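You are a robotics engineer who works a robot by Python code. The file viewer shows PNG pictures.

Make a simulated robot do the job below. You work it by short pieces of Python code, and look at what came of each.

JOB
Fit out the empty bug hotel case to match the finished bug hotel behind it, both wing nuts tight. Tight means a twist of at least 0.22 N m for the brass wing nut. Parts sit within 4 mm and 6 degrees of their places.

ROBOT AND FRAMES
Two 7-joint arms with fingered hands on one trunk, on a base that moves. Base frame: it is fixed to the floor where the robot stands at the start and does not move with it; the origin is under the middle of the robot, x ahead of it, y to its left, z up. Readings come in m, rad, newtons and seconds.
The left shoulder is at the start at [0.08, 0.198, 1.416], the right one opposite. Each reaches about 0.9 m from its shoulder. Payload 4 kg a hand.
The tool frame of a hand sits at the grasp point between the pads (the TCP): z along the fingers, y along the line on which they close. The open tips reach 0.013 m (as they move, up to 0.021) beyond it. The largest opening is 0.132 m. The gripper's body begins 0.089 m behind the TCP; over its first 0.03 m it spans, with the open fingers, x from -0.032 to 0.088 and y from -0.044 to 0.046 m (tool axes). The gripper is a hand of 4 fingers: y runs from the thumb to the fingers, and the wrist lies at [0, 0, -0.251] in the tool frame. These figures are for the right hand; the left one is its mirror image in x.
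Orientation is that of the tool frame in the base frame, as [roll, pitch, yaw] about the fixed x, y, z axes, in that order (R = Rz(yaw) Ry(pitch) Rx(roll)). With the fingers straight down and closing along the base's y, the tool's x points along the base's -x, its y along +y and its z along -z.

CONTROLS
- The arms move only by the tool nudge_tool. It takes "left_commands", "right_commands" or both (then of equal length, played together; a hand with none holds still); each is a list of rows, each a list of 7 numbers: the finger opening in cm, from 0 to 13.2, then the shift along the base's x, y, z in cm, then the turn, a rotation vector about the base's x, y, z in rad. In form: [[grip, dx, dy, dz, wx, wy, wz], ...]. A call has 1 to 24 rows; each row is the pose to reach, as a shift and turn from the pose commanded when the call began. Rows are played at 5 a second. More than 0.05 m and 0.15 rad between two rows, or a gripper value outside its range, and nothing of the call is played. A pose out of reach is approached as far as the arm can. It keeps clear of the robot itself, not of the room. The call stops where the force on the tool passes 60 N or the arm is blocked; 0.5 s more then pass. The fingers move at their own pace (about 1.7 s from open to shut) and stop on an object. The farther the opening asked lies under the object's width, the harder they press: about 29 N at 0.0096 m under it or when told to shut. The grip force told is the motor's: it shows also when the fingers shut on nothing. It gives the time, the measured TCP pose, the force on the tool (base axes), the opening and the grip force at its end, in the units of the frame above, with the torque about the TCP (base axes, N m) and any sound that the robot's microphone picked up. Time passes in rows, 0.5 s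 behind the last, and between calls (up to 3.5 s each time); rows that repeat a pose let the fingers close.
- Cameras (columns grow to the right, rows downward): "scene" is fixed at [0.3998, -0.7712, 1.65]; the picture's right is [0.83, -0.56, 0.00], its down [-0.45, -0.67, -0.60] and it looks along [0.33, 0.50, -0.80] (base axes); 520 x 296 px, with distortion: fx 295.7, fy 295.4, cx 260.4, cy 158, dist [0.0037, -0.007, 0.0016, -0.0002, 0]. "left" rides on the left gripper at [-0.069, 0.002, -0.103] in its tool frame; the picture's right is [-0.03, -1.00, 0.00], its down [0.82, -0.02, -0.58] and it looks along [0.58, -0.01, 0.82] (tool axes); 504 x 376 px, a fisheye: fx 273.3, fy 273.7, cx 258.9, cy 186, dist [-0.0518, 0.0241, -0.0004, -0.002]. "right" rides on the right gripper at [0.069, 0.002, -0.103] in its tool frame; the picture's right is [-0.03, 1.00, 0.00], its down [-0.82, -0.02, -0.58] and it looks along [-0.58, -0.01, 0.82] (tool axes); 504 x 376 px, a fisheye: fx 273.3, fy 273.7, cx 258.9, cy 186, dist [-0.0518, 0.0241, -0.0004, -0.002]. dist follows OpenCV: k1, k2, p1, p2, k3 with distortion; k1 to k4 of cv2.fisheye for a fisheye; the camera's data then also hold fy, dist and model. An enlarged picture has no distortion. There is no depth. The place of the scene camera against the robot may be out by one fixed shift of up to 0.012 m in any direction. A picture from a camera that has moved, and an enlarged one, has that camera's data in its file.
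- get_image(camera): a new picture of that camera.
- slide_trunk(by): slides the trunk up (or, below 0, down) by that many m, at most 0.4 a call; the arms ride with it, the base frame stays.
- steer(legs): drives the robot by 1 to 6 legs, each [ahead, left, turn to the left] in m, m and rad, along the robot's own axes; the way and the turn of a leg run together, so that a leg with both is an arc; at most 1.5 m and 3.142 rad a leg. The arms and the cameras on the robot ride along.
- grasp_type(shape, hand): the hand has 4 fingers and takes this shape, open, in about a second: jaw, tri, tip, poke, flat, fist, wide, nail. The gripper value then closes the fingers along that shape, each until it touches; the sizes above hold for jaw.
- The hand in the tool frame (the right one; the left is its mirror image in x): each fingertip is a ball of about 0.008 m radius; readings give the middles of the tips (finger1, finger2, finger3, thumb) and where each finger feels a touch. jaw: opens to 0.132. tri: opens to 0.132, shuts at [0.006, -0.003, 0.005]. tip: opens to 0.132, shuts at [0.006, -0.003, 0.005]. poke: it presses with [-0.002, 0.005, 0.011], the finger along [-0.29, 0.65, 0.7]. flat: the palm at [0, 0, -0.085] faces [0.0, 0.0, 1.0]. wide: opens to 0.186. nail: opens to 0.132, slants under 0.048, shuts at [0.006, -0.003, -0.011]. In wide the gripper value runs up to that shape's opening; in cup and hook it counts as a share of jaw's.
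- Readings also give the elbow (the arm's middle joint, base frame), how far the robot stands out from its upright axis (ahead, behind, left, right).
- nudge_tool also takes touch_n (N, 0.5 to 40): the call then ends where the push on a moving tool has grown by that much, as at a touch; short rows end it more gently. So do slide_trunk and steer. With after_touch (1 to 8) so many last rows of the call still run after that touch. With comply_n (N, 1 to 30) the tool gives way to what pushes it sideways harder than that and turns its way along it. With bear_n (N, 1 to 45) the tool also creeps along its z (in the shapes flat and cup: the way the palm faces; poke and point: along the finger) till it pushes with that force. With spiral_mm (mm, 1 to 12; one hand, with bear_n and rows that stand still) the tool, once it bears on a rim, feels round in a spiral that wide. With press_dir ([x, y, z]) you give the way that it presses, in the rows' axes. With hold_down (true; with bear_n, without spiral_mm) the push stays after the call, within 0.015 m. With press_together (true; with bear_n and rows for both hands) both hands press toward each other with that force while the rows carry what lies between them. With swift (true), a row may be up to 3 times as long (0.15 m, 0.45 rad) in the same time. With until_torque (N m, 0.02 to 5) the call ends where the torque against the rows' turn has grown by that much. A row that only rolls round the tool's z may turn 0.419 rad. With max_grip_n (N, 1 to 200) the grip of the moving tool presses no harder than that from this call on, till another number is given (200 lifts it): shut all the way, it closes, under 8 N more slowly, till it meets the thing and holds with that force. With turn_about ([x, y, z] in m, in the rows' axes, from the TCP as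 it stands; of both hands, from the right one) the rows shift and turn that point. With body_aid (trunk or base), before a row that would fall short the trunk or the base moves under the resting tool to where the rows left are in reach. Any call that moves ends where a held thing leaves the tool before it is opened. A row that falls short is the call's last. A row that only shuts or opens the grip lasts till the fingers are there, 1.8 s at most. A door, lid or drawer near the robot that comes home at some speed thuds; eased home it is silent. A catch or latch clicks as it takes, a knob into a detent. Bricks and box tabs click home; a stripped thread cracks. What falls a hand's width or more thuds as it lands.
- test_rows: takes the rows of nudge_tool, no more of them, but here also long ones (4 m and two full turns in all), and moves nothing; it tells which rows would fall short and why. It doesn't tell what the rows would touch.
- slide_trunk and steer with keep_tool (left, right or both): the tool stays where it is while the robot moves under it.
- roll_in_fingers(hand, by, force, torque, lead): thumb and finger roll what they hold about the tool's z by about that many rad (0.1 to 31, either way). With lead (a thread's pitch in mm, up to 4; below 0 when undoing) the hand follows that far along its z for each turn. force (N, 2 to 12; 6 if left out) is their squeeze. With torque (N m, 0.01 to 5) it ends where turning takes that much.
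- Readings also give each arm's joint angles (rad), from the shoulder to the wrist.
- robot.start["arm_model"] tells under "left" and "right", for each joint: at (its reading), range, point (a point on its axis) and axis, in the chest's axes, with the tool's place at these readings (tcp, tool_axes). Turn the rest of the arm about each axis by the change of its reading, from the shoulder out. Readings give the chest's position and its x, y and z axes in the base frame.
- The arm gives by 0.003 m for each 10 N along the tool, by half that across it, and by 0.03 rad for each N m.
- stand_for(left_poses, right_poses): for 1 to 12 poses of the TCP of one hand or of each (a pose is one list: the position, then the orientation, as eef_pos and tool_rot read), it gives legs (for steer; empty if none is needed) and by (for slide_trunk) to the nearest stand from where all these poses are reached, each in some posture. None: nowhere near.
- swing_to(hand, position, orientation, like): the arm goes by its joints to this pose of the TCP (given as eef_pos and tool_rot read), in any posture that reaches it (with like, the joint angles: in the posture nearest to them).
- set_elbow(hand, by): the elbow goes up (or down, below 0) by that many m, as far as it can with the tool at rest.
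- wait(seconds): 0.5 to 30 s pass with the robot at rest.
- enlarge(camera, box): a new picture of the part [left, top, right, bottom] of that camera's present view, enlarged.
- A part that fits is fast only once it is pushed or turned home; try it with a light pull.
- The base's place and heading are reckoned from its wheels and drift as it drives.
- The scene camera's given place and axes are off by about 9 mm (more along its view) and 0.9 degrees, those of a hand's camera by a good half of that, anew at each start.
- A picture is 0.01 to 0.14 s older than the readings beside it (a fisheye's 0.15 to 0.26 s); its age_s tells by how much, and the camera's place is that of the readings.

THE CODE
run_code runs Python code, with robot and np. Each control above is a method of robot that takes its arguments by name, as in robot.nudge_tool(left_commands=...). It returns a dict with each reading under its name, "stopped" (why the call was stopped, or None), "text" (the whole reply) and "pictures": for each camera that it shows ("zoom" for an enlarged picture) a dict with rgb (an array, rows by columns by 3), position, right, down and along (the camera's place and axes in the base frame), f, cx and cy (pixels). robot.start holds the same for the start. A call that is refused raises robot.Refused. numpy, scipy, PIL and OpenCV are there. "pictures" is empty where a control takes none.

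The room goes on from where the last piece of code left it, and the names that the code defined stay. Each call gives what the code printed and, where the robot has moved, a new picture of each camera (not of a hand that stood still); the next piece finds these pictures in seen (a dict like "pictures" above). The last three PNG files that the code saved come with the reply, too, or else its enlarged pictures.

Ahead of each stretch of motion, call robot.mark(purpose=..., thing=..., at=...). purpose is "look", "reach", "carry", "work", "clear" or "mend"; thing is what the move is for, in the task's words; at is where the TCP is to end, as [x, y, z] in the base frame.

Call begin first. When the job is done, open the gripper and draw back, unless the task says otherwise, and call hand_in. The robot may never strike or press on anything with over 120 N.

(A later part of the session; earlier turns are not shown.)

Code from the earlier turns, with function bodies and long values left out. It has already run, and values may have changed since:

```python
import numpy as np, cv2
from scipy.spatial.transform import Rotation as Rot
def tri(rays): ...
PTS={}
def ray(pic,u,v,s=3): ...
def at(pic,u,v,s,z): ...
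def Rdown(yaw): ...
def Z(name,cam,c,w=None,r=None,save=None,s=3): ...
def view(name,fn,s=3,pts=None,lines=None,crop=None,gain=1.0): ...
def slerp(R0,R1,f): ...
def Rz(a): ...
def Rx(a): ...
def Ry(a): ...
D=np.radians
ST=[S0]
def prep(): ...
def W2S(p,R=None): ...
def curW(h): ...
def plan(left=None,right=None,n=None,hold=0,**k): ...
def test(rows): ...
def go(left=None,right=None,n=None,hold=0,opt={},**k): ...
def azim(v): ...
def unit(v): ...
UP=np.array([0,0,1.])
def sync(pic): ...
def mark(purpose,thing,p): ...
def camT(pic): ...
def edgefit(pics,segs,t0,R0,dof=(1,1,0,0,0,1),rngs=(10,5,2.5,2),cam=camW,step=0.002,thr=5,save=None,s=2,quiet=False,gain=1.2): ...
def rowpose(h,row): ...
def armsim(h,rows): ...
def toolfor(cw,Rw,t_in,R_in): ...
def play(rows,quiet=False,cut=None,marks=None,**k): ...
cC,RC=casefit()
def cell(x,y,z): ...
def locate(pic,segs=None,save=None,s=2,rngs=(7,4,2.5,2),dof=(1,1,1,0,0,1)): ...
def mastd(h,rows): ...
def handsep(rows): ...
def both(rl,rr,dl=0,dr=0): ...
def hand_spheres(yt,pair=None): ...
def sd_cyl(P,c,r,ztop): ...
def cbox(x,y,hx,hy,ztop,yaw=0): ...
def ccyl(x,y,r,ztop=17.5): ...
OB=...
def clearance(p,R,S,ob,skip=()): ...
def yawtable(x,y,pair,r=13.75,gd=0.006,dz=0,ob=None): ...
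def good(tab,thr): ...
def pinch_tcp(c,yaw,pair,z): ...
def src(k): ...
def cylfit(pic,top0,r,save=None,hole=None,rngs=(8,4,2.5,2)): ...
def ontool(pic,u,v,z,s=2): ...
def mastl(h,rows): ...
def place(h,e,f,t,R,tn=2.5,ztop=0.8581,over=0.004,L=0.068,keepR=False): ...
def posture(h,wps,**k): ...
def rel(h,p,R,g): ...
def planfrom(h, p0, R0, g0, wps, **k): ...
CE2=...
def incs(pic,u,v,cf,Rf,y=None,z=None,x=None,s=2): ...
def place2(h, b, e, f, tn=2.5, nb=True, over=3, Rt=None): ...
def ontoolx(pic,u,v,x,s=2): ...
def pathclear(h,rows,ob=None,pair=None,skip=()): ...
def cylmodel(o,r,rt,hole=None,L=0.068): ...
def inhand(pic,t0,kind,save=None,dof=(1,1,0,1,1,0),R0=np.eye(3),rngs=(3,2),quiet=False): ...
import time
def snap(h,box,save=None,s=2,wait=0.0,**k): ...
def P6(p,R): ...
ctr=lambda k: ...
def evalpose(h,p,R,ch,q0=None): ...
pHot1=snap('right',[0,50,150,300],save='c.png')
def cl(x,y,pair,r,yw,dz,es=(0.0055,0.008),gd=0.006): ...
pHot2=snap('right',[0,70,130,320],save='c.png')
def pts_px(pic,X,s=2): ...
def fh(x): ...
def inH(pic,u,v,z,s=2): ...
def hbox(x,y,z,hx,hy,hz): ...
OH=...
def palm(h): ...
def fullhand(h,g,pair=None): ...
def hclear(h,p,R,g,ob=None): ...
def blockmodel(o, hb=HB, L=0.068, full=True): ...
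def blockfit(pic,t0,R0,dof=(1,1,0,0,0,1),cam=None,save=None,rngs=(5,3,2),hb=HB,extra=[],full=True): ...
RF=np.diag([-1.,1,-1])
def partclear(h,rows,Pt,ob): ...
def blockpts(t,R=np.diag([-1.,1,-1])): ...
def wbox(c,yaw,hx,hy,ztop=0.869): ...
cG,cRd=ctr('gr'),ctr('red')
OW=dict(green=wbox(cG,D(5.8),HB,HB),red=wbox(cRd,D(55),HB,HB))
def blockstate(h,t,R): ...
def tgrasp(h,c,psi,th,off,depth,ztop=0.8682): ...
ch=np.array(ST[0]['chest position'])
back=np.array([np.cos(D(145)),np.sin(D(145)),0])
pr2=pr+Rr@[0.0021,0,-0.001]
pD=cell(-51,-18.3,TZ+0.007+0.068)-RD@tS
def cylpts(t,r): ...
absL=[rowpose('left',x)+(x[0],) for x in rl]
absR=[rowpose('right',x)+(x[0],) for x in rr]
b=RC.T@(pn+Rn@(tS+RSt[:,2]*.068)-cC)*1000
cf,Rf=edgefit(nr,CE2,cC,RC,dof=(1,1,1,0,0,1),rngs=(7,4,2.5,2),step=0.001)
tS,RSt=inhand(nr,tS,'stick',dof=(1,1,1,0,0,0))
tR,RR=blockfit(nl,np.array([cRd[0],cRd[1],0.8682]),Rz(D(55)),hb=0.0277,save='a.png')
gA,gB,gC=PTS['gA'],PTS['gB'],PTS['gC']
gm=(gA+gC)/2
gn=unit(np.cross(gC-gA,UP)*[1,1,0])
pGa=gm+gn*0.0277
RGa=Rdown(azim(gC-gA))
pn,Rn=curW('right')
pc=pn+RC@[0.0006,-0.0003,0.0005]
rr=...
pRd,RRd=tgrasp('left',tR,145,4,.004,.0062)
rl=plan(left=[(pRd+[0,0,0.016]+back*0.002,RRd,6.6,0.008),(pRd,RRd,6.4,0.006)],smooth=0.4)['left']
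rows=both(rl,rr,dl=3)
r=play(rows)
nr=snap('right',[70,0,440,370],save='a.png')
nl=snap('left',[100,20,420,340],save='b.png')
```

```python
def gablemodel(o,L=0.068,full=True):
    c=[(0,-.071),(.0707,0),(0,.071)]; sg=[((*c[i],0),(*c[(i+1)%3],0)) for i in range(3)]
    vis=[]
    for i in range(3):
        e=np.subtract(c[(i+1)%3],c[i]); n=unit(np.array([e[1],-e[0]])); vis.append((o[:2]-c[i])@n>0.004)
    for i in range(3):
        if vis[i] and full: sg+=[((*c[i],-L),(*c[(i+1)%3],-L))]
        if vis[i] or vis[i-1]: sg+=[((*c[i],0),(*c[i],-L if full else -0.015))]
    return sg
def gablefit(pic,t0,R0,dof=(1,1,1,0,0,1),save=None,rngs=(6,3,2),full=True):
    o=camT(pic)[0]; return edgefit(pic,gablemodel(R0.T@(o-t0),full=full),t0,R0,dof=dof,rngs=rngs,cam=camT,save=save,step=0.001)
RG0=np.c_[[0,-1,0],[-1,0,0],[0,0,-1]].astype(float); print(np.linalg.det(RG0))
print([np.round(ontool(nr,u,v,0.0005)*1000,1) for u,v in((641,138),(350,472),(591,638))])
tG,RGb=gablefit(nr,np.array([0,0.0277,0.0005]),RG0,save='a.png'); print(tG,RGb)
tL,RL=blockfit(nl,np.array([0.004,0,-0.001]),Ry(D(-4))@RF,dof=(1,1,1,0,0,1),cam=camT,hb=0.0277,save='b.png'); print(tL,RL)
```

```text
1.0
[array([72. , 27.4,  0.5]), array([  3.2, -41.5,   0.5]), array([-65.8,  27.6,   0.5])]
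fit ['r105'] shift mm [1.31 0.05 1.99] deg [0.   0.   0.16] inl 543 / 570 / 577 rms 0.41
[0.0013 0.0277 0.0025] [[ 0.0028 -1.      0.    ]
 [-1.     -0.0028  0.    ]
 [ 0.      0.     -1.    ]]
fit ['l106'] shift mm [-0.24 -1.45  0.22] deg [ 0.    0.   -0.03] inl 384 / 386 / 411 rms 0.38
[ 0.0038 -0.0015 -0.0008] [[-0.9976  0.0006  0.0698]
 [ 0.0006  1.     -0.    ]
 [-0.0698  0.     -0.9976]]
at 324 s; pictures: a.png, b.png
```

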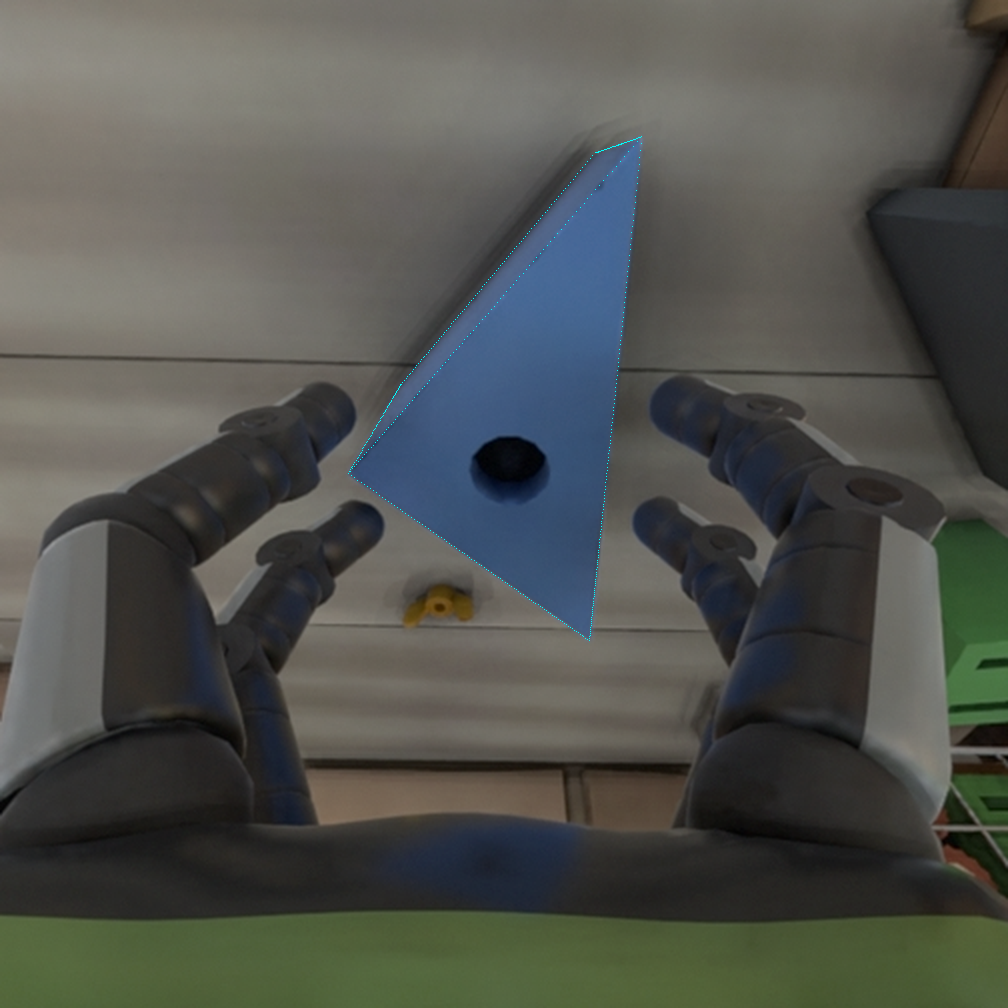

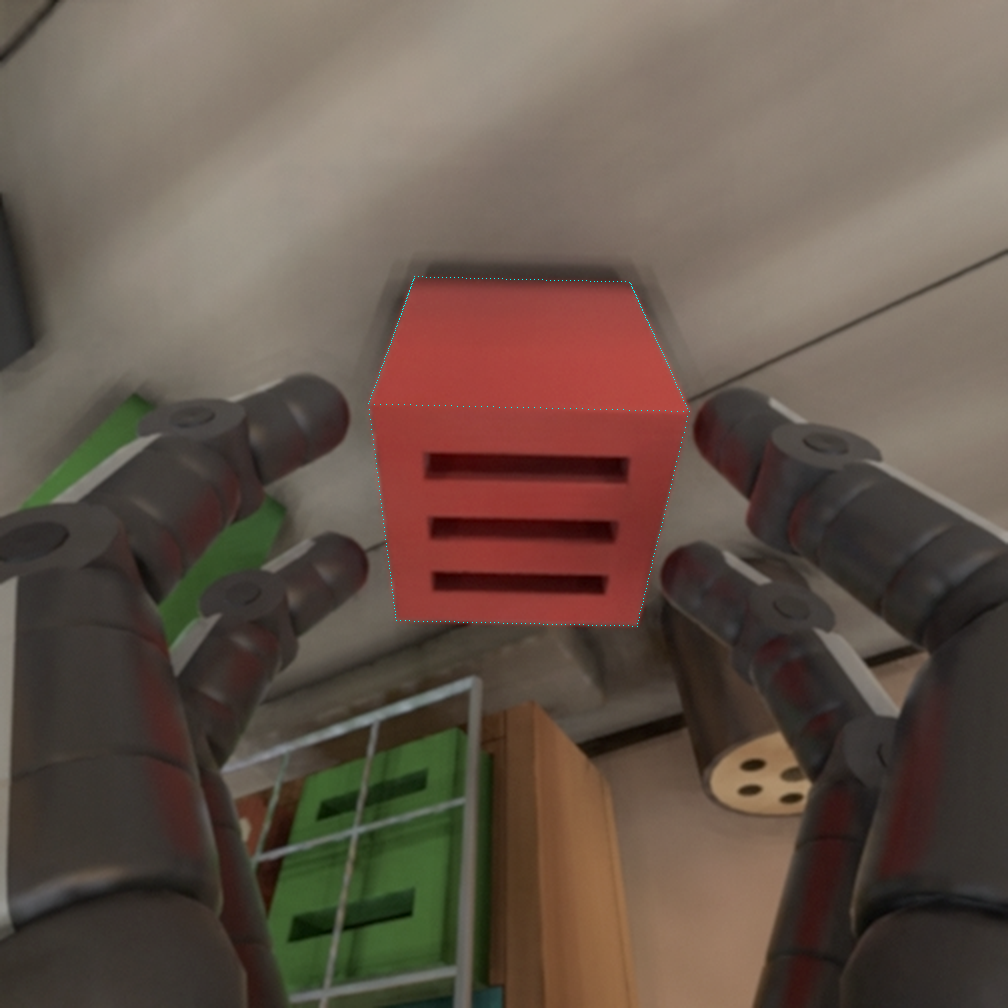

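```python
pl,Rl=curW('left'); pl2=pl+Rl@[0,-0.0015,0.0007]
pr,Rr=curW('right'); pr2=pr+Rr@[0.0018,0,0.0032]
mark('reach','red block',pl2)
r=play({'left':[rel('left',pl2,Rl,5.9)]+[rel('left',pl2,Rl,4.0)]*4,'right':[rel('right',pr2,Rr,6.6)]+[rel('right',pr2,Rr,3.6)]*4},max_grip_n=16)
print(r['left_touch'],r['right_touch'],r['right_fingertips'])
pl,Rl=curW('left'); tL=tL-[0,-0.0015,0.0007]
pP,RP=toolfor(cell(0,-32.9,0.8581+0.007+0.068),RC@Rz(D(90)),tL,RL); print(pP,np.degrees(Rot.from_matrix(RP).as_euler('xyz')))
rows=plan(left=[(pl+[0,0,0.008],Rl,4.0,0.008),(pl+[0,0,0.06]+back*0.012,Rl,4.0,0.025),(pl+[-0.05,0.005,0.1],slerp(Rl,RP,0.15),4.0,0.04),(pP+[0.03,0.015,0.037],RP,4.0,0.042),(pP+[0,0,0.027],RP,4.0,0.025),(pP,RP,4.0,0.012)],smooth=0.5,hold=1)
print(test(rows),[hclear('left',*rowpose('left',x),5.2)[0] for x in rows['left']],min(handsep(both(rows['left'],[[3.6,0,0,0,0,0,0]]))))
OW.pop('red'); pc=partclear('left',rows['left'],blockpts(tL,RL),{**OB,**OW,**OH}); print(pc)
if sum(x is not None for x in r['left_touch'])==4 and min(x[0] for x in pc)>3:
    mark('carry','red block',pP-[0,0,0.042]); r=play(rows); time.sleep(1)
    nl=snap('left',[90,10,430,350],save='a.png'); pn,Rn=locate(nl,CE2,save='b.png')
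    tL,RL=blockfit(nl,tL,RL,dof=(1,1,1,1,1,1),cam=camT,hb=0.0277); b,Rt=blockstate('left',tL,RL)
    nr=snap('right',[70,0,440,370],save='c.png')
```

```text
left meas-cmd mm [-0.2  0.7 -0.3] deg [ 0.02 -0.03  0.11]
right meas-cmd mm [ 0.3 -0.1  1.6] deg [ 0.03  0.17 -0.05]
t 325.6 stopped: None
left [ 1.0048 -0.0579  0.866 ] rpy [-180.    -4.   -34.5] F [-1.3, -0.8, 0.7] T [0.05, 0.0, -0.01] w 0.0506 gf 16.0 q [-0.11  0.06  0.3   1.36  2.5   2.02  0.41]
right [ 0.8745 -0.3759  0.8654] rpy [-180.    -0.2  179.3] F [0.0, 0.4, 0.9] T [-0.01, -0.01, 0.01] w 0.0498 gf 16.6 q [-0.08 -0.2   0.1   1.89  2.35  2.23  0.86]
["left joints allow a turn about the tool's z of: [3.491, -2.618]", "right joints allow a turn about the tool's z of: [2.094, -3.84]", 'stops so far: 1']
[[-0.0179, 0.0274, 0.0046], [0.0184, 0.0275, 0.0046], [0.0174, -0.0276, 0.0045], [-0.0181, -0.0273, 0.0046]] [[0.0179, 0.0279, 0.0053], [-0.0179, 0.027, 0.0048], [-0.015, -0.0303, 0.0057], [0.0166, -0.0279, 0.0051]] [[0.0175, 0.0327, 0.0054], [-0.0185, 0.0321, 0.0057], [-0.0182, -0.0335, 0.0047], [0.0184, -0.0305, 0.0047]]
[ 0.7192 -0.1871  0.9314] [-179.9976   -4.      -93.5095]
every row is in reach
left fingertips at the last pose, as now bent (base frame): [[0.691, -0.168, 0.925], [0.689, -0.204, 0.928], [0.755, -0.208, 0.928], [0.757, -0.172, 0.925]] [7.6, 9.8, 21.6, 38.5, 44.8, 56.0, 77.1, 104.0, 136.0, 168.4, 198.3, 220.4, 236.1, 239.7, 239.4, 239.4, 239.4] 215
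[(20, 'hbase'), (22, 'hbase'), (28, 'hbase'), (40, 'hbase'), (43, 'hnutL'), (55, 'roofL'), (31, 'roofL'), (31, 'roofL'), (25, 't3'), (25, 't3'), (26, 't4'), (23, 't2'), (17, 'blk'), (12, 'blk'), (10, 'blk'), (6, 'rim'), (6, 'rim')]
left meas-cmd mm [-2.1  0.4  0.9] deg [-0.03 -0.37  0.26]
t 329.5 stopped: None
left [ 0.7224 -0.1874  0.9323] rpy [-179.6   -4.   -92.9] F [0.9, -0.1, -1.1] T [-0.02, 0.0, 0.02] w 0.0506 gf 15.8 q [-0.87 -0.64  0.52  2.02  2.31  2.35 -0.04]
["left joints allow a turn about the tool's z of: [3.142, -3.142]", 'stops so far: 1']
fit ['l107'] shift mm [0.5  0.46 1.47] deg [ 0.    0.   -0.09] inl 465 / 585 / 1300 rms 0.46
fit ['l107'] shift mm [ 0.29 -0.31 -0.13] deg [-0.18 -0.07  0.02] inl 381 / 396 / 411 rms 0.29
bottom [ -1.5 -33.5   7.3] needed turn deg [-0.03  0.12 -0.29] quarter 1.0
at 329 s; pictures: scene, right, left, a.png, b.png, c.png
```

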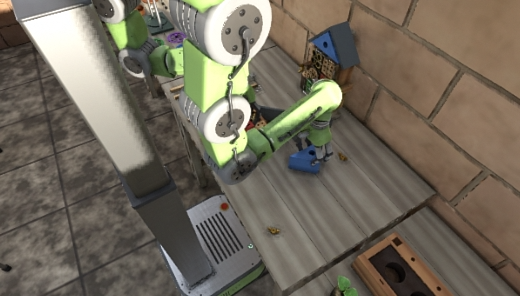

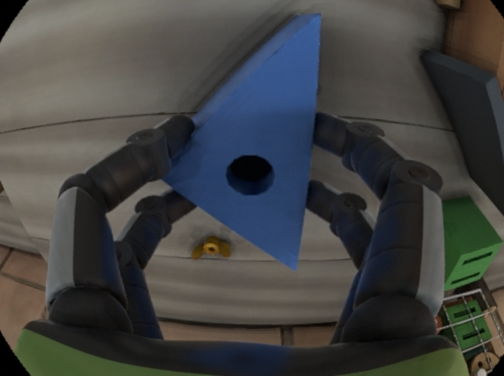

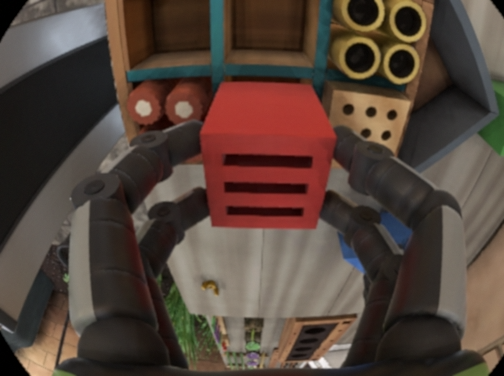

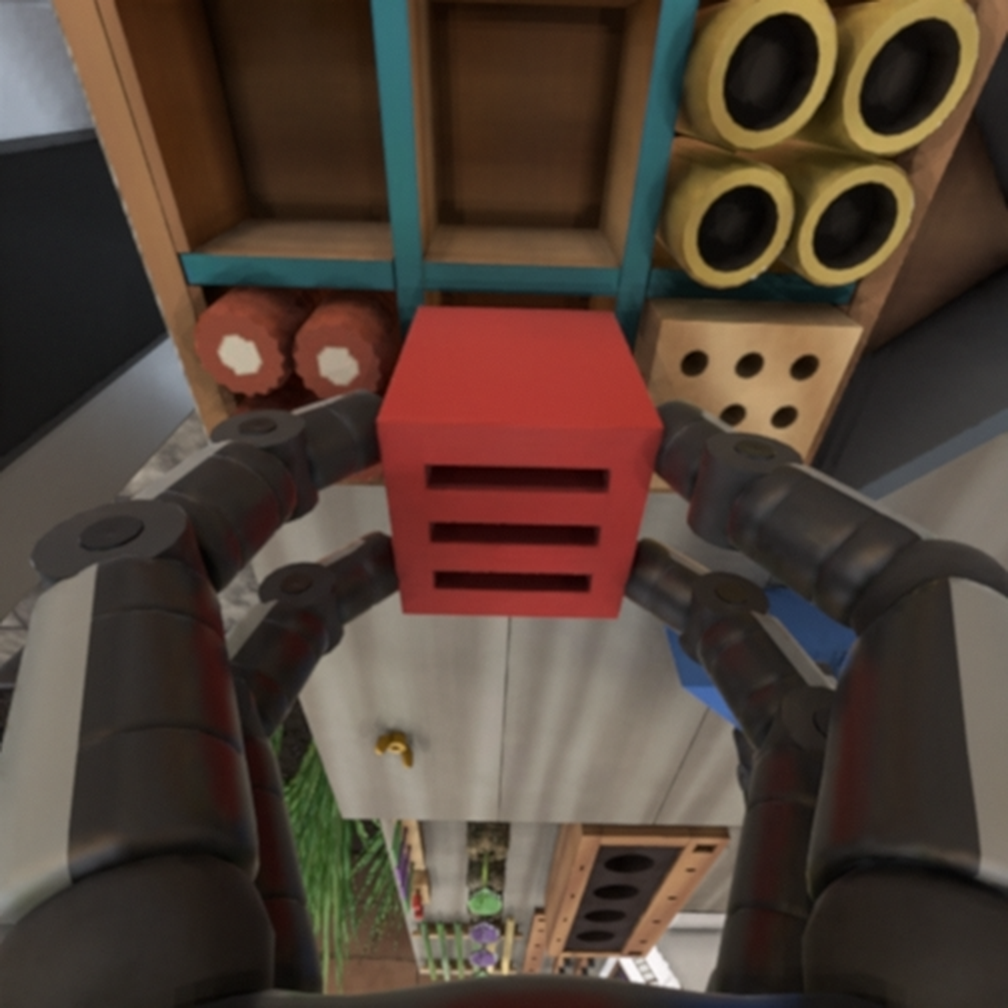

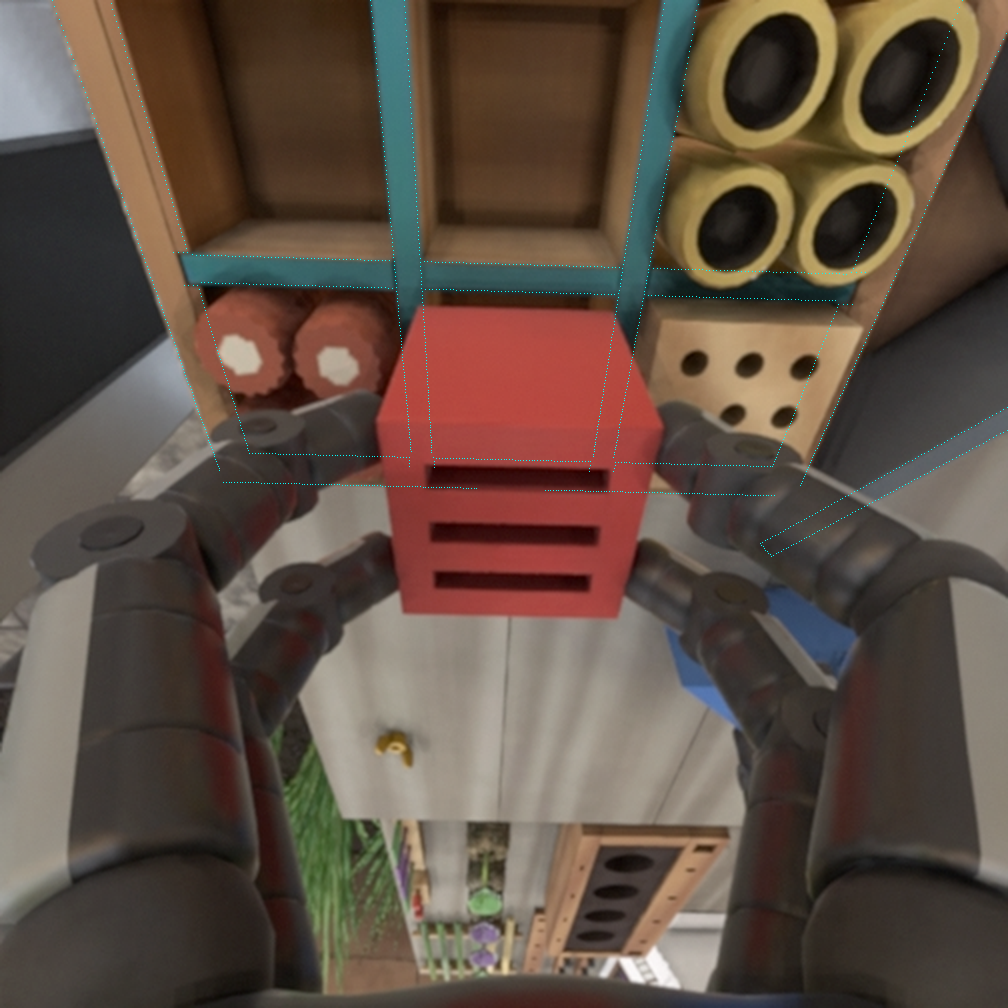

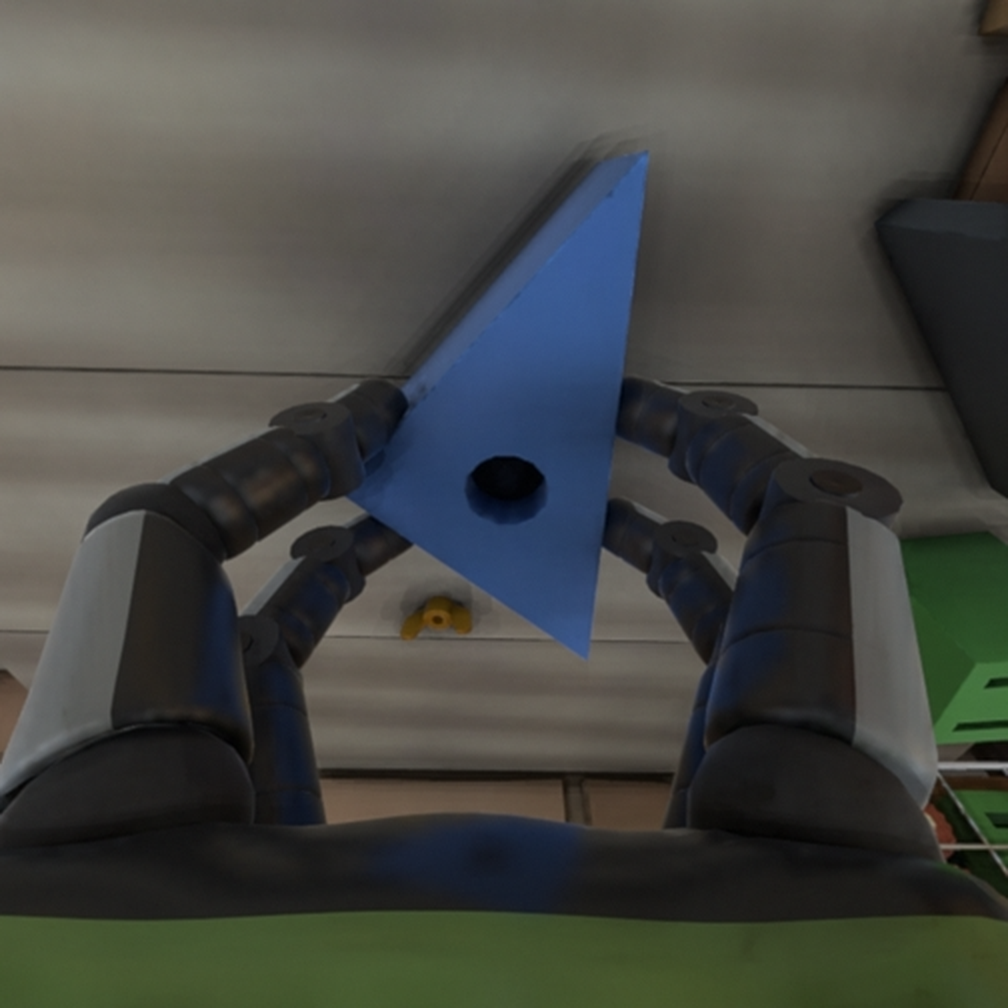

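```python
def lowest_ok(h,b,tgt,Rt,g,ob,mn=1.0):
    pn,Rn=curW(h); bt=Rn.T@(cC+RC@np.array(b)/1000-pn)
    for dz in np.arange(0,30,1.0):
        p=cC+RC@np.array([tgt[0],tgt[1],-50.5+dz])/1000-Rt@bt
        c=[clearance(p,Rt,hand_spheres(gg/200+0.008),ob) for gg in(5.05,g)]
        if min(x[0] for x in c)*1000>=mn: return dz,c
dz,c=lowest_ok('left',b,(0,-32.9),Rt,5.7,OB); print(dz,c)
def place3(h,b,f,Rt,dz,tn=3):
    pn,Rn=curW(h); bt=Rn.T@(cC+RC@np.array(b)/1000-pn); f_=lambda z: cC+RC@np.array([f[0],f[1],z])/1000-Rt@bt
    return go(**{h:[(f_(min(b[2]-1,4)),Rt,None,0.0025),(f_(-4),Rt,None,0.004),(f_(-50.5+dz),Rt,None,0.005)]},smooth=0,opt=dict(touch_n=tn))
mark('carry','red block',pP-[0,0,0.058-dz/1000])
r=place3('left',b,(0,-32.9),Rt,dz); time.sleep(1)
nl=snap('left',[90,10,430,350],save='a.png'); pn,Rn=locate(nl,CE2)
tL,RL=blockfit(nl,tL,RL,dof=(1,1,1,0,0,1),cam=camT,hb=0.0277,full=False); blockstate('left',tL,RL)
```

```text
20.0 [(np.float64(0.0039741593702160285), 'sD'), (np.float64(0.001714639756661101), 'blk')]
left meas-cmd mm [ 1.1  0.8 -0. ] deg [-0.06 -0.03 -0.24]
t 331.8 stopped: None
left [ 0.7253 -0.1867  0.8937] rpy [-179.8   -4.1  -93.3] F [0.7, 0.3, -0.1] T [-0.01, -0.05, -0.02] w 0.0506 gf 16.2 q [-0.86 -0.59  0.41  1.97  2.43  2.17  0.05]
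["left joints allow a turn about the tool's z of: [3.142, -2.967]", 'stops so far: 1']
fit ['l109'] shift mm [0.28 0.29 0.98] deg [ 0.    0.   -0.21] inl 391 / 516 / 1300 rms 0.49
fit ['l109'] shift mm [-0.04 -0.01 -0.2 ] deg [ 0.    0.   -0.07] inl 208 / 217 / 250 rms 0.34
bottom [  1.  -32.8 -31.2] needed turn deg [ 0.04  0.01 -0.01] quarter 1.0
at 332 s; pictures: scene, left, a.png
```

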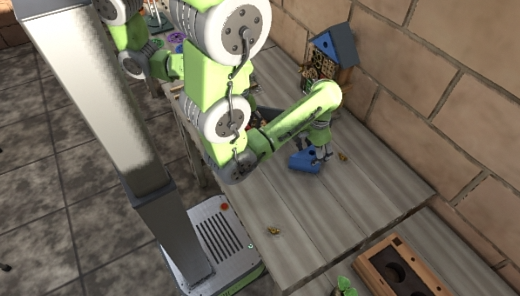

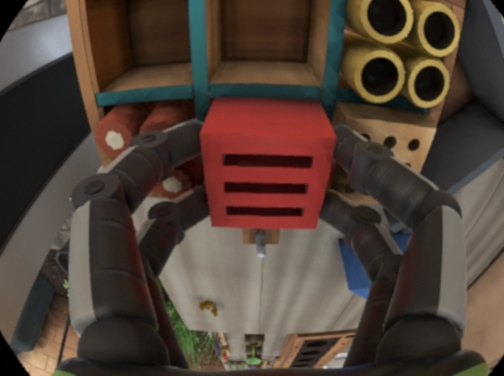

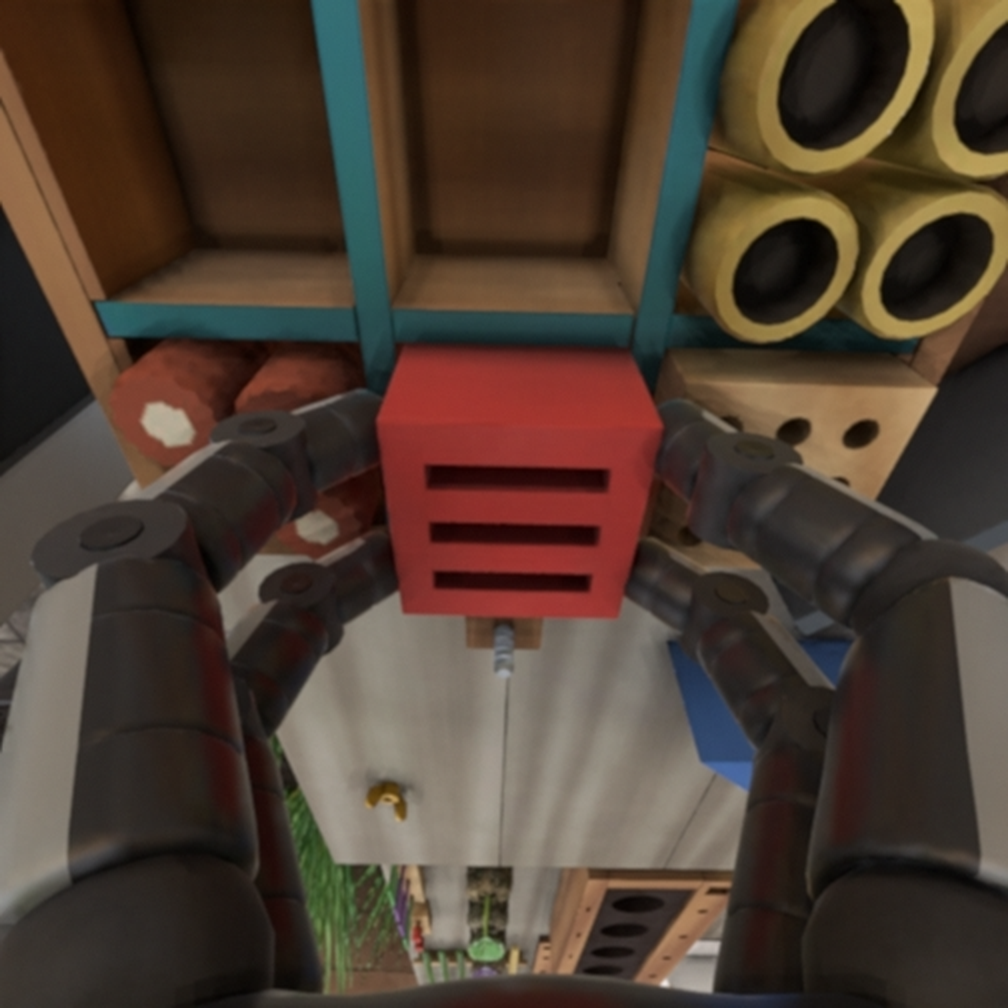

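```python
OB['red']=cbox(0.5,-32.9,27.7,27.7,17.5)
cL=PTS['log'].copy()
for ps,th in((92,7),(88,6),(85,5),(97.7,9)):
    p,R=tgrasp('left',cL,ps,th,0,0.0075); print(ps,th,hclear('left',p,R,5.8),evalpose('left',*W2S(p,R),ch),evalpose('left',*W2S(p,R),ch-[0,0,0.04]))
pn,Rn=curW('left'); PSL=88
pLg,RLg=tgrasp('left',cL,PSL,6,0,0.0075); ph=pLg+[0,0.008,0.026]
rl=[rel('left',pn,Rn,5.8)]*2+[rel('left',pn+[0,0,0.001],Rn,5.8)]+planfrom('left',pn+[0,0,0.001],Rn,5.8,[(pn+[0,0,0.008],Rn,5.8,0.008),(pn+[0,0,0.03],Rn,5.8,0.02),(np.array([0.85,-0.07,0.93]),Rn,6.0,0.048),(np.array([1.03,0.015,0.915]),RLg,6.4,0.048),(ph+[-0.01,0.03,0.008],RLg,6.4,0.035),(ph,RLg,6.4,0.015)],smooth=0.6)
tG,RGb=gablefit('r108',np.array([0,0.0277,-0.001]),RG0); print(tG,RGb)
pr,Rr=curW('right'); pP,RP=toolfor(cell(110.8,0,0.8581+0.0175+0.005+0.068),RC,tG,RGb); print(pP,np.degrees(Rot.from_matrix(RP).as_euler('xyz')))
rr=plan(right=[(pr+[0,0,0.008],Rr,3.6,0.008),(pr+[0,0,0.065],Rr,3.6,0.022),(pr+[-0.003,0.025,0.092],slerp(Rr,RP,0.15),3.6,0.035),(pP+[0.003,-0.02,0.009],RP,3.6,0.035),(pP,RP,3.6,0.012)],smooth=0.6,hold=1)['right']
rows=both(rl,rr,dr=3); print(len(rl),len(rr),test(rows)); print(handsep(rows)); print([hclear('left',*rowpose('left',x),x[0])[0] for x in rows['left']]); print([hclear('right',*rowpose('right',x),5)[0] for x in rows['right']])
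gp=np.array([(a*(1-abs(b)/.071),b,z) for b in np.linspace(-.071,.071,15) for a in(0,.035,.0707) for z in(-.068,-.05)])
OW.pop('gable'); print(partclear('right',rows['right'],gp@RGb.T+tG,{**OB,**OW,**OH})); print(pathclear('left',rows['left'],{**OB,**OW}))
```

```text
92 7 (13.1, 'hpost') (0.12, 0.37) (0.21, 0.362)
88 6 (14.5, 'hpost') (0.14, 0.373) (0.23, 0.364)
85 5 (14.4, 'hpost') (0.15, 0.374) (0.25, 0.365)
97.7 9 (12.3, 'hpost') (0.09, 0.365) (0.18, 0.358)
fit ['r108'] shift mm [-0.87 -0.67 -3.48] deg [0.   0.   0.75] inl 464 / 507 / 577 rms 0.37
[-0.0009  0.027  -0.0045] [[ 0.0131 -0.9999  0.    ]
 [-0.9999 -0.0131  0.    ]
 [ 0.      0.     -1.    ]]
[ 0.8585 -0.1667  0.9441] [-180.        0.      -92.7232]
19 19 every row is in reach
left fingertips at the last pose, as now bent (base frame): [[1.097, -0.015, 0.886], [1.095, -0.051, 0.89], [1.161, -0.053, 0.889], [1.163, -0.017, 0.886]]
right fingertips at the last pose, as now bent (base frame): [[0.83, -0.184, 0.94], [0.831, -0.148, 0.94], [0.898, -0.151, 0.94], [0.895, -0.188, 0.94]]
[219, 219, 219, 219, 219, 225, 243, 260, 270, 277, 286, 301, 320, 330, 333, 334, 324, 311, 304, 300, 299, 299]
[237.2, 237.2, 237.2, 237.2, 236.6, 225.4, 196.8, 160.9, 126.8, 88.0, 50.8, 38.6, 56.2, 66.3, 60.9, 52.0, 40.6, 29.0, 24.2, 24.2, 24.2, 24.2]
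[121.5, 121.5, 121.5, 121.5, 121.5, 121.7, 124.5, 127.3, 134.0, 136.6, 121.1, 106.8, 96.2, 91.2, 91.2, 92.4, 97.3, 99.9, 103.4, 107.6, 107.8, 107.8]
[(87, 'roofR'), (87, 'roofR'), (87, 'roofR'), (87, 'roofR'), (87, 'roofR'), (87, 'roofR'), (86, 'roofR'), (82, 'roofR'), (74, 'roofR'), (62, 'roofR'), (50, 'roofR'), (38, 'roofR'), (28, 'roofR'), (21, 'roofR'), (20, 'roofR'), (20, 'roofR'), (20, 'roofR'), (19, 'roofR'), (16, 'roofR'), (12, 'roofR'), (11, 'roofL'), (11, 'roofL')]
[(0, 'blk'), (0, 'blk'), (1, 'blk'), (4, 'blk'), (16, 'blk'), (29, 't2'), (32, 't3'), (35, 't1'), (39, 't3'), (43, 'roofL'), (61, 'roofL'), (97, 'roofL'), (138, 'roofL'), (141, 'green'), (139, 'green'), (141, 'green'), (137, 'green'), (129, 'green'), (126, 'green'), (126, 'green'), (126, 'green'), (126, 'green')]
at 332 s; pictures: scene
```

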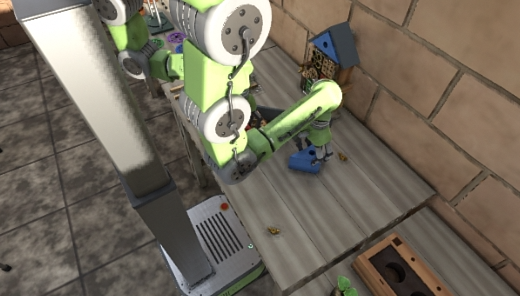

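```python
print('bench back edge',[np.round(at(p,u,v,2,0.8005),3) for p,u,v in(('l91',936,0),('l91',968,200),('l102',582,704),('l102',658,683),('r105',400,760),('r105',680,764))])
print('wall seen behind',[np.round(at(p,u,v,2,0.8005),3) for p,u,v in(('l102',590,722),('r105',400,769))])
sim=armsim('left',rows['left']); print(np.round(sim[-1][1],3)); sim=armsim('right',rows['right']); print(np.round(sim[-1][1],3))
view('r105','a.png',2,crop=None)
```

```text
bench back edge [array([1.191, 0.082, 0.8  ]), array([1.185, 0.026, 0.8  ]), array([ 1.18 , -0.135,  0.8  ]), array([ 1.185, -0.094,  0.8  ]), array([ 1.151, -0.473,  0.8  ]), array([ 1.164, -0.265,  0.8  ])]
wall seen behind [array([ 1.197, -0.139,  0.8  ]), array([ 1.164, -0.475,  0.8  ])]
[[ 0.58  -0.004  1.523]
 [ 0.58  -0.004  1.423]
 [ 0.683 -0.005  1.29 ]
 [ 0.828 -0.006  1.198]
 [ 0.923 -0.006  1.155]
 [ 1.13  -0.007  1.142]
 [ 1.13  -0.015  1.072]]
[[ 0.58  -0.399  1.523]
 [ 0.58  -0.399  1.423]
 [ 0.565 -0.412  1.256]
 [ 0.636 -0.354  1.111]
 [ 0.716 -0.288  1.115]
 [ 0.864 -0.167  1.195]
 [ 0.864 -0.167  1.125]]
at 332 s; pictures: a.png
```

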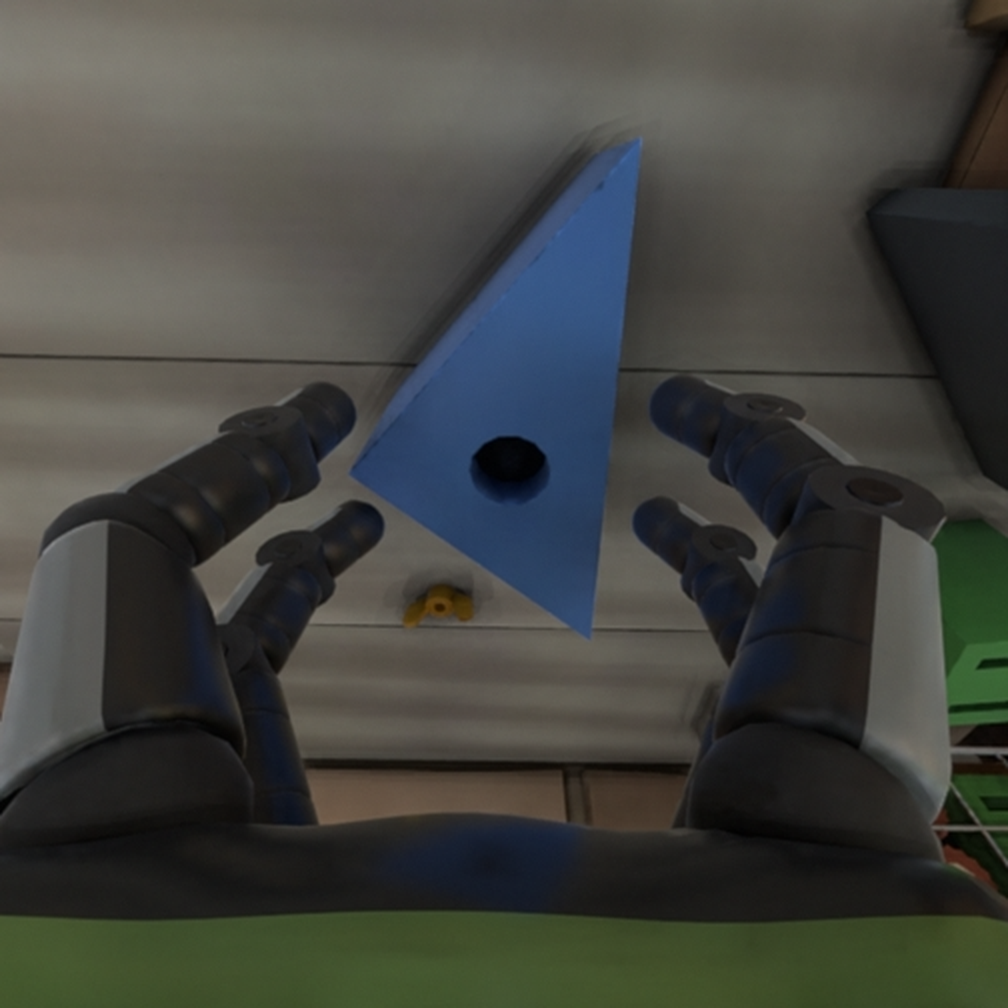

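```python
view('l91','a.png',2,crop=(330,0,504,260),gain=1.6); view('l106','b.png',2,gain=1.5); view('r99','c.png',2,gain=1.5)
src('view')
```

```text
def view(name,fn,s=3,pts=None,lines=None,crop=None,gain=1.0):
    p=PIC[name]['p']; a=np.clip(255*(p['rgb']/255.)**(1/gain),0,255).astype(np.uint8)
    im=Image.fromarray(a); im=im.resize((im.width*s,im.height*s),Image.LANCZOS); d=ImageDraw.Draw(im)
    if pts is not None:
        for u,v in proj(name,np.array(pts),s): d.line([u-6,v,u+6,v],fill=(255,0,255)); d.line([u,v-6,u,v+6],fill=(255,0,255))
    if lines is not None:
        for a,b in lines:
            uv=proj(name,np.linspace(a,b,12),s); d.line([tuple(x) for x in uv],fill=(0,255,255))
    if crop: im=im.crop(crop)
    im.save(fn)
at 332 s; pictures: a.png, b.png, c.png
```

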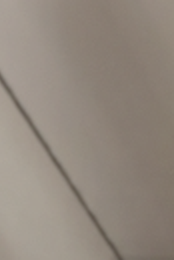

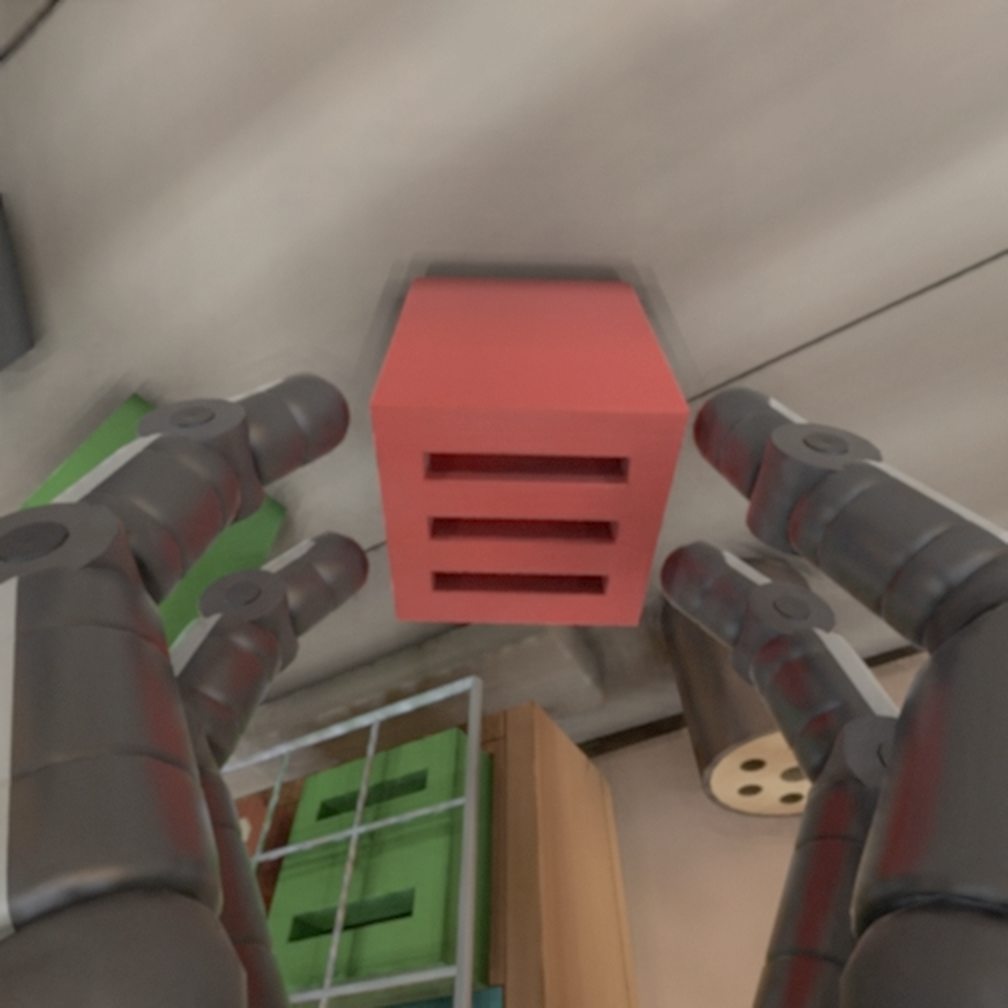

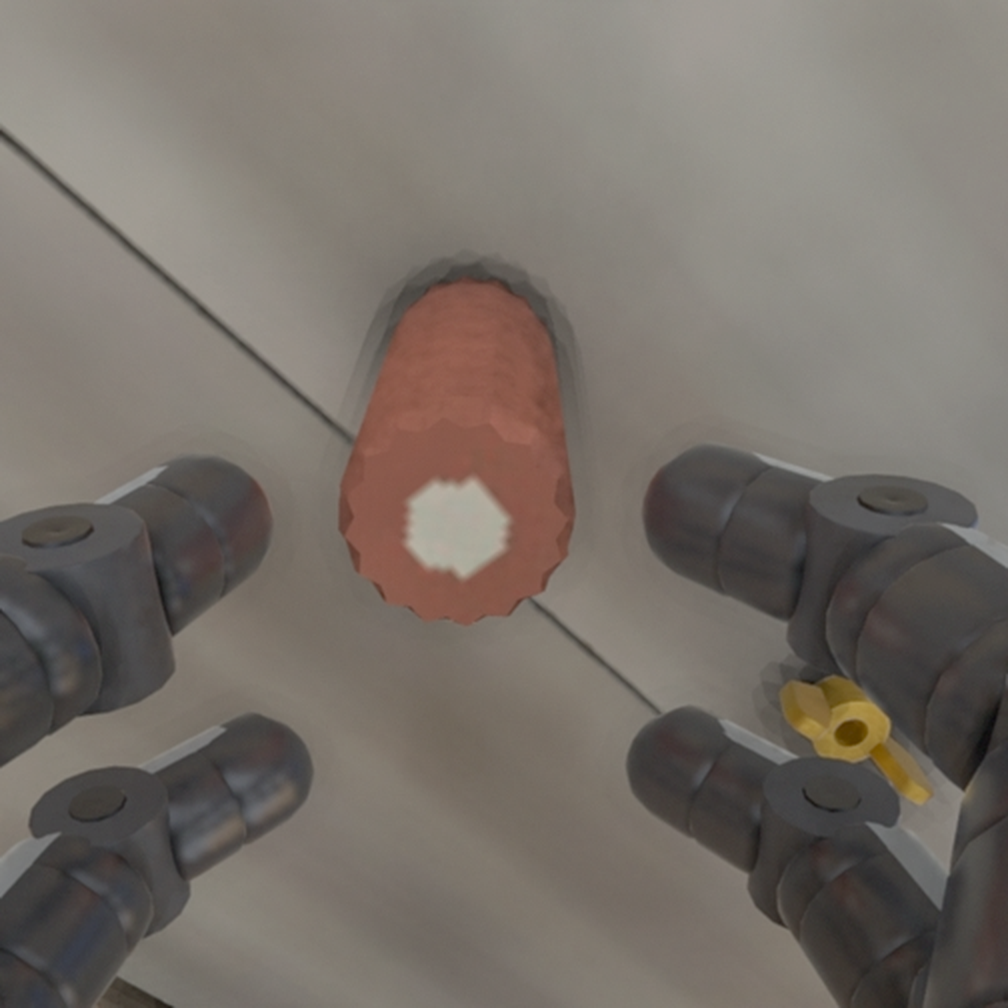

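```python
def cross2(a,b):
    (o1,d1),(o2,d2)=a,b; t=np.linalg.solve(np.c_[d1[:2],-d2[:2]],(o2-o1)[:2]); return np.round(o1+d1*t[0],3),np.round(o2+d2*t[1],3)
print(cross2(ray(pHot1,450,875,2),ray('l91',1000,45,2)))
print(cross2(ray('r105',575,800,2),ray('r90',170,670,2)))
Z('sW','scene',(400,150),200,r=ST[0]); prep(); view('sW','a.png',2)
view('l91','b.png',2,crop=(800,0,1008,400),gain=1.7); view('r90','c.png',2,crop=(0,500,500,1008),gain=1.7)
```

```text
(array([1.197, 0.064, 0.89 ]), array([1.197, 0.064, 0.81 ]))
(array([ 1.083, -0.351,  0.858]), array([ 1.083, -0.351,  0.888]))
at 332 s; pictures: a.png, b.png, c.png
```

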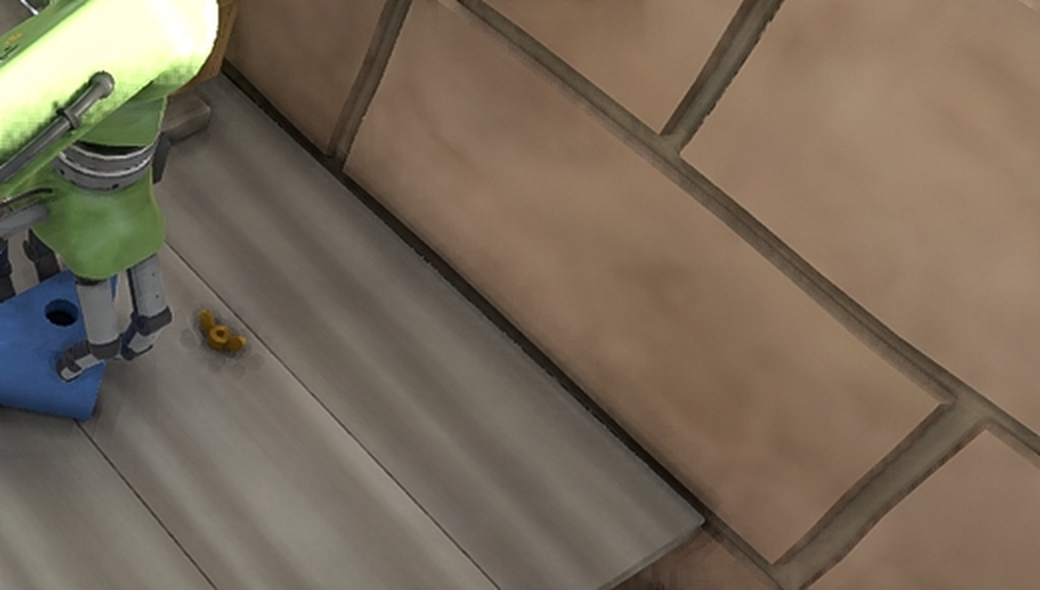

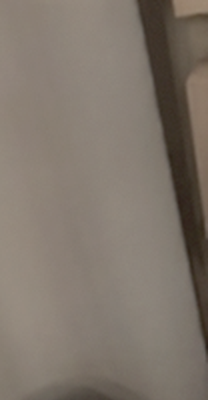

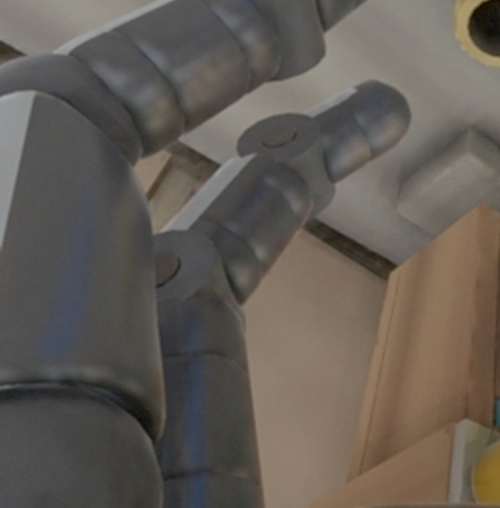

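```python
print(cross2(ray('sW',365,90,2),ray('r105',576,810,2)),cross2(ray('sW',340,150,2),ray('r99',0,0,2)) is None)
print(tri([ray('sW',345,172,2),ray('r105',565,770,2)]))
print(cross2(ray(pHot2,380,850,2),ray('l91',1000,45,2)))
wn=np.array([np.cos(D(-3.5)),np.sin(D(-3.5)),0]); 
for P_ in ([1.197,0.064,0],[1.191,0.082,0],[1.18,-0.135,0],[1.151,-0.473,0],list(cL)): print(round(float(np.dot(P_,wn)),4))
```

```text
(array([ 1.171, -0.345,  0.879]), array([ 1.171, -0.345,  0.828])) False
(array([ 1.1782, -0.3505,  0.7962]), [np.float64(0.5), np.float64(0.5)])
(array([1.202, 0.061, 0.855]), array([1.202, 0.061, 0.801]))
1.1909
1.1838
1.186
1.1777
1.1256
at 332 s; pictures: none, as the robot has not moved
```

```python
OH['wall']=lambda P:1.190-P@wn
OH['hbody']=hbox(0,0,-50,108,75,30); OH['hmesh']=hbox(0,0,0,105,73,2.5)
def palm(h):
    sx=1 if h=='right' else -1; Pp=[]
    for z in(-.089,-.105,-.12,-.138):
        for x in np.linspace(-.035,.088,12): Pp+=[(sx*x,-.046,z),(sx*x,.046,z)]
        for y in np.linspace(-.046,.046,10): Pp+=[(-sx*.035,y,z),(sx*.088,y,z)]
    for x in np.linspace(-.035,.088,8):
        for y in np.linspace(-.046,.046,7): Pp.append((sx*x,y,-.089))
    for z in np.arange(-.15,-.31,-.02): rr_=.046 if z>-.2 else .062; Pp+=[(rr_*np.cos(a),rr_*np.sin(a),z) for a in np.arange(16)*np.pi/8]
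    return np.array(Pp),np.zeros(len(Pp))
def lgrasp(c,psi,th,ph,depth,ztop=0.8682):
    R=Rdown(D(psi))@Ry(D(th))@Rx(D(ph)); return np.array([c[0],c[1],ztop-depth])-R[:,2]*0.005,R
res=[]
for ps in range(80,150,8):
    for th in(4,8,12):
        for ph_ in(0,3,6,-3,-6):
            dep=0.0045+0.018*np.sin(D(th))+0.028*abs(np.sin(D(ph_)))
            p,R=lgrasp(cL,ps,th,ph_,dep); c=hclear('left',p,R,5.0); res.append((c[0],c[1],ps,th,ph_,round((2*dep-0.0045)*1000,1)))
for th in(4,8,12):
  for ph_ in(0,3,6,-3,-6): print(max([x for x in res if x[3]==th and x[4]==ph_]))
```

```text
(1.0, 'wall', 88, 4, 0, np.float64(7.0))
(2.0, 'wall', 80, 4, 3, np.float64(9.9))
(3.8, 'hroof', 80, 4, 6, np.float64(12.9))
(-2.6, 'wall', 112, 4, -3, np.float64(9.9))
(-3.3, 'hpost', 144, 4, -6, np.float64(12.9))
(1.5, 'hpost', 112, 8, 0, np.float64(9.5))
(3.8, 'wall', 88, 8, 3, np.float64(12.4))
(6.7, 'wall', 88, 8, 6, np.float64(15.4))
(0.5, 'hpost', 120, 8, -3, np.float64(12.4))
(1.5, 'hpost', 128, 8, -6, np.float64(15.4))
(3.4, 'wall', 112, 12, 0, np.float64(12.0))
(5.1, 'hpost', 112, 12, 3, np.float64(14.9))
(7.3, 'wall', 104, 12, 6, np.float64(17.8))
(3.6, 'wall', 120, 12, -3, np.float64(14.9))
(5.2, 'wall', 128, 12, -6, np.float64(17.8))
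at 332 s; pictures: none, as the robot has not moved
```

```python
def lpinch(c,psi,th,ph,depth,ztop=0.8682):
    R=Rdown(D(psi))@Ry(D(th))@Rx(D(ph)); return np.array([c[0],c[1],ztop-depth])-R@[0.018,0,0.005],R
res=[]
for ps in range(80,160,6):
    for th in(0,4,8,12):
        for ph_ in(0,3):
            p,R=lpinch(cL,ps,th,ph_,0.006); c=hclear('left',p,R,6.0); res.append((c[0],c[1],ps,th,ph_))
for th in(0,4,8,12):
  for ph_ in(0,3): print(sorted([x for x in res if x[3]==th and x[4]==ph_])[-2:])
for a in((116,8,0),(122,8,0),(122,12,0)): print(a,evalpose('left',*W2S(*lpinch(cL,*a,0.006)),ch))
print(evalpose('left',*W2S(*lgrasp(cL,88,8,6,0.01)),ch))
```

```text
[(2.3, 'hroof', 116, 0, 0), (2.6, 'hroof', 110, 0, 0)]
[(1.5, 'hroof', 98, 0, 3), (1.6, 'wall', 92, 0, 3)]
[(5.6, 'hpost', 122, 4, 0), (7.5, 'wall', 116, 4, 0)]
[(6.5, 'hpost', 116, 4, 3), (7.2, 'wall', 110, 4, 3)]
[(9.2, 'wall', 116, 8, 0), (11.0, 'hpost', 122, 8, 0)]
[(8.7, 'wall', 110, 8, 3), (11.8, 'wall', 116, 8, 3)]
[(12.5, 'hpost', 128, 12, 0), (14.9, 'wall', 122, 12, 0)]
[(13.1, 'hpost', 122, 12, 3), (13.6, 'wall', 116, 12, 3)]
(116, 8, 0) (0.13, 0.344)
(122, 8, 0) (0.14, 0.338)
(122, 12, 0) (0.06, 0.33)
(0.09, 0.341)
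at 332 s; pictures: none, as the robot has not moved
```

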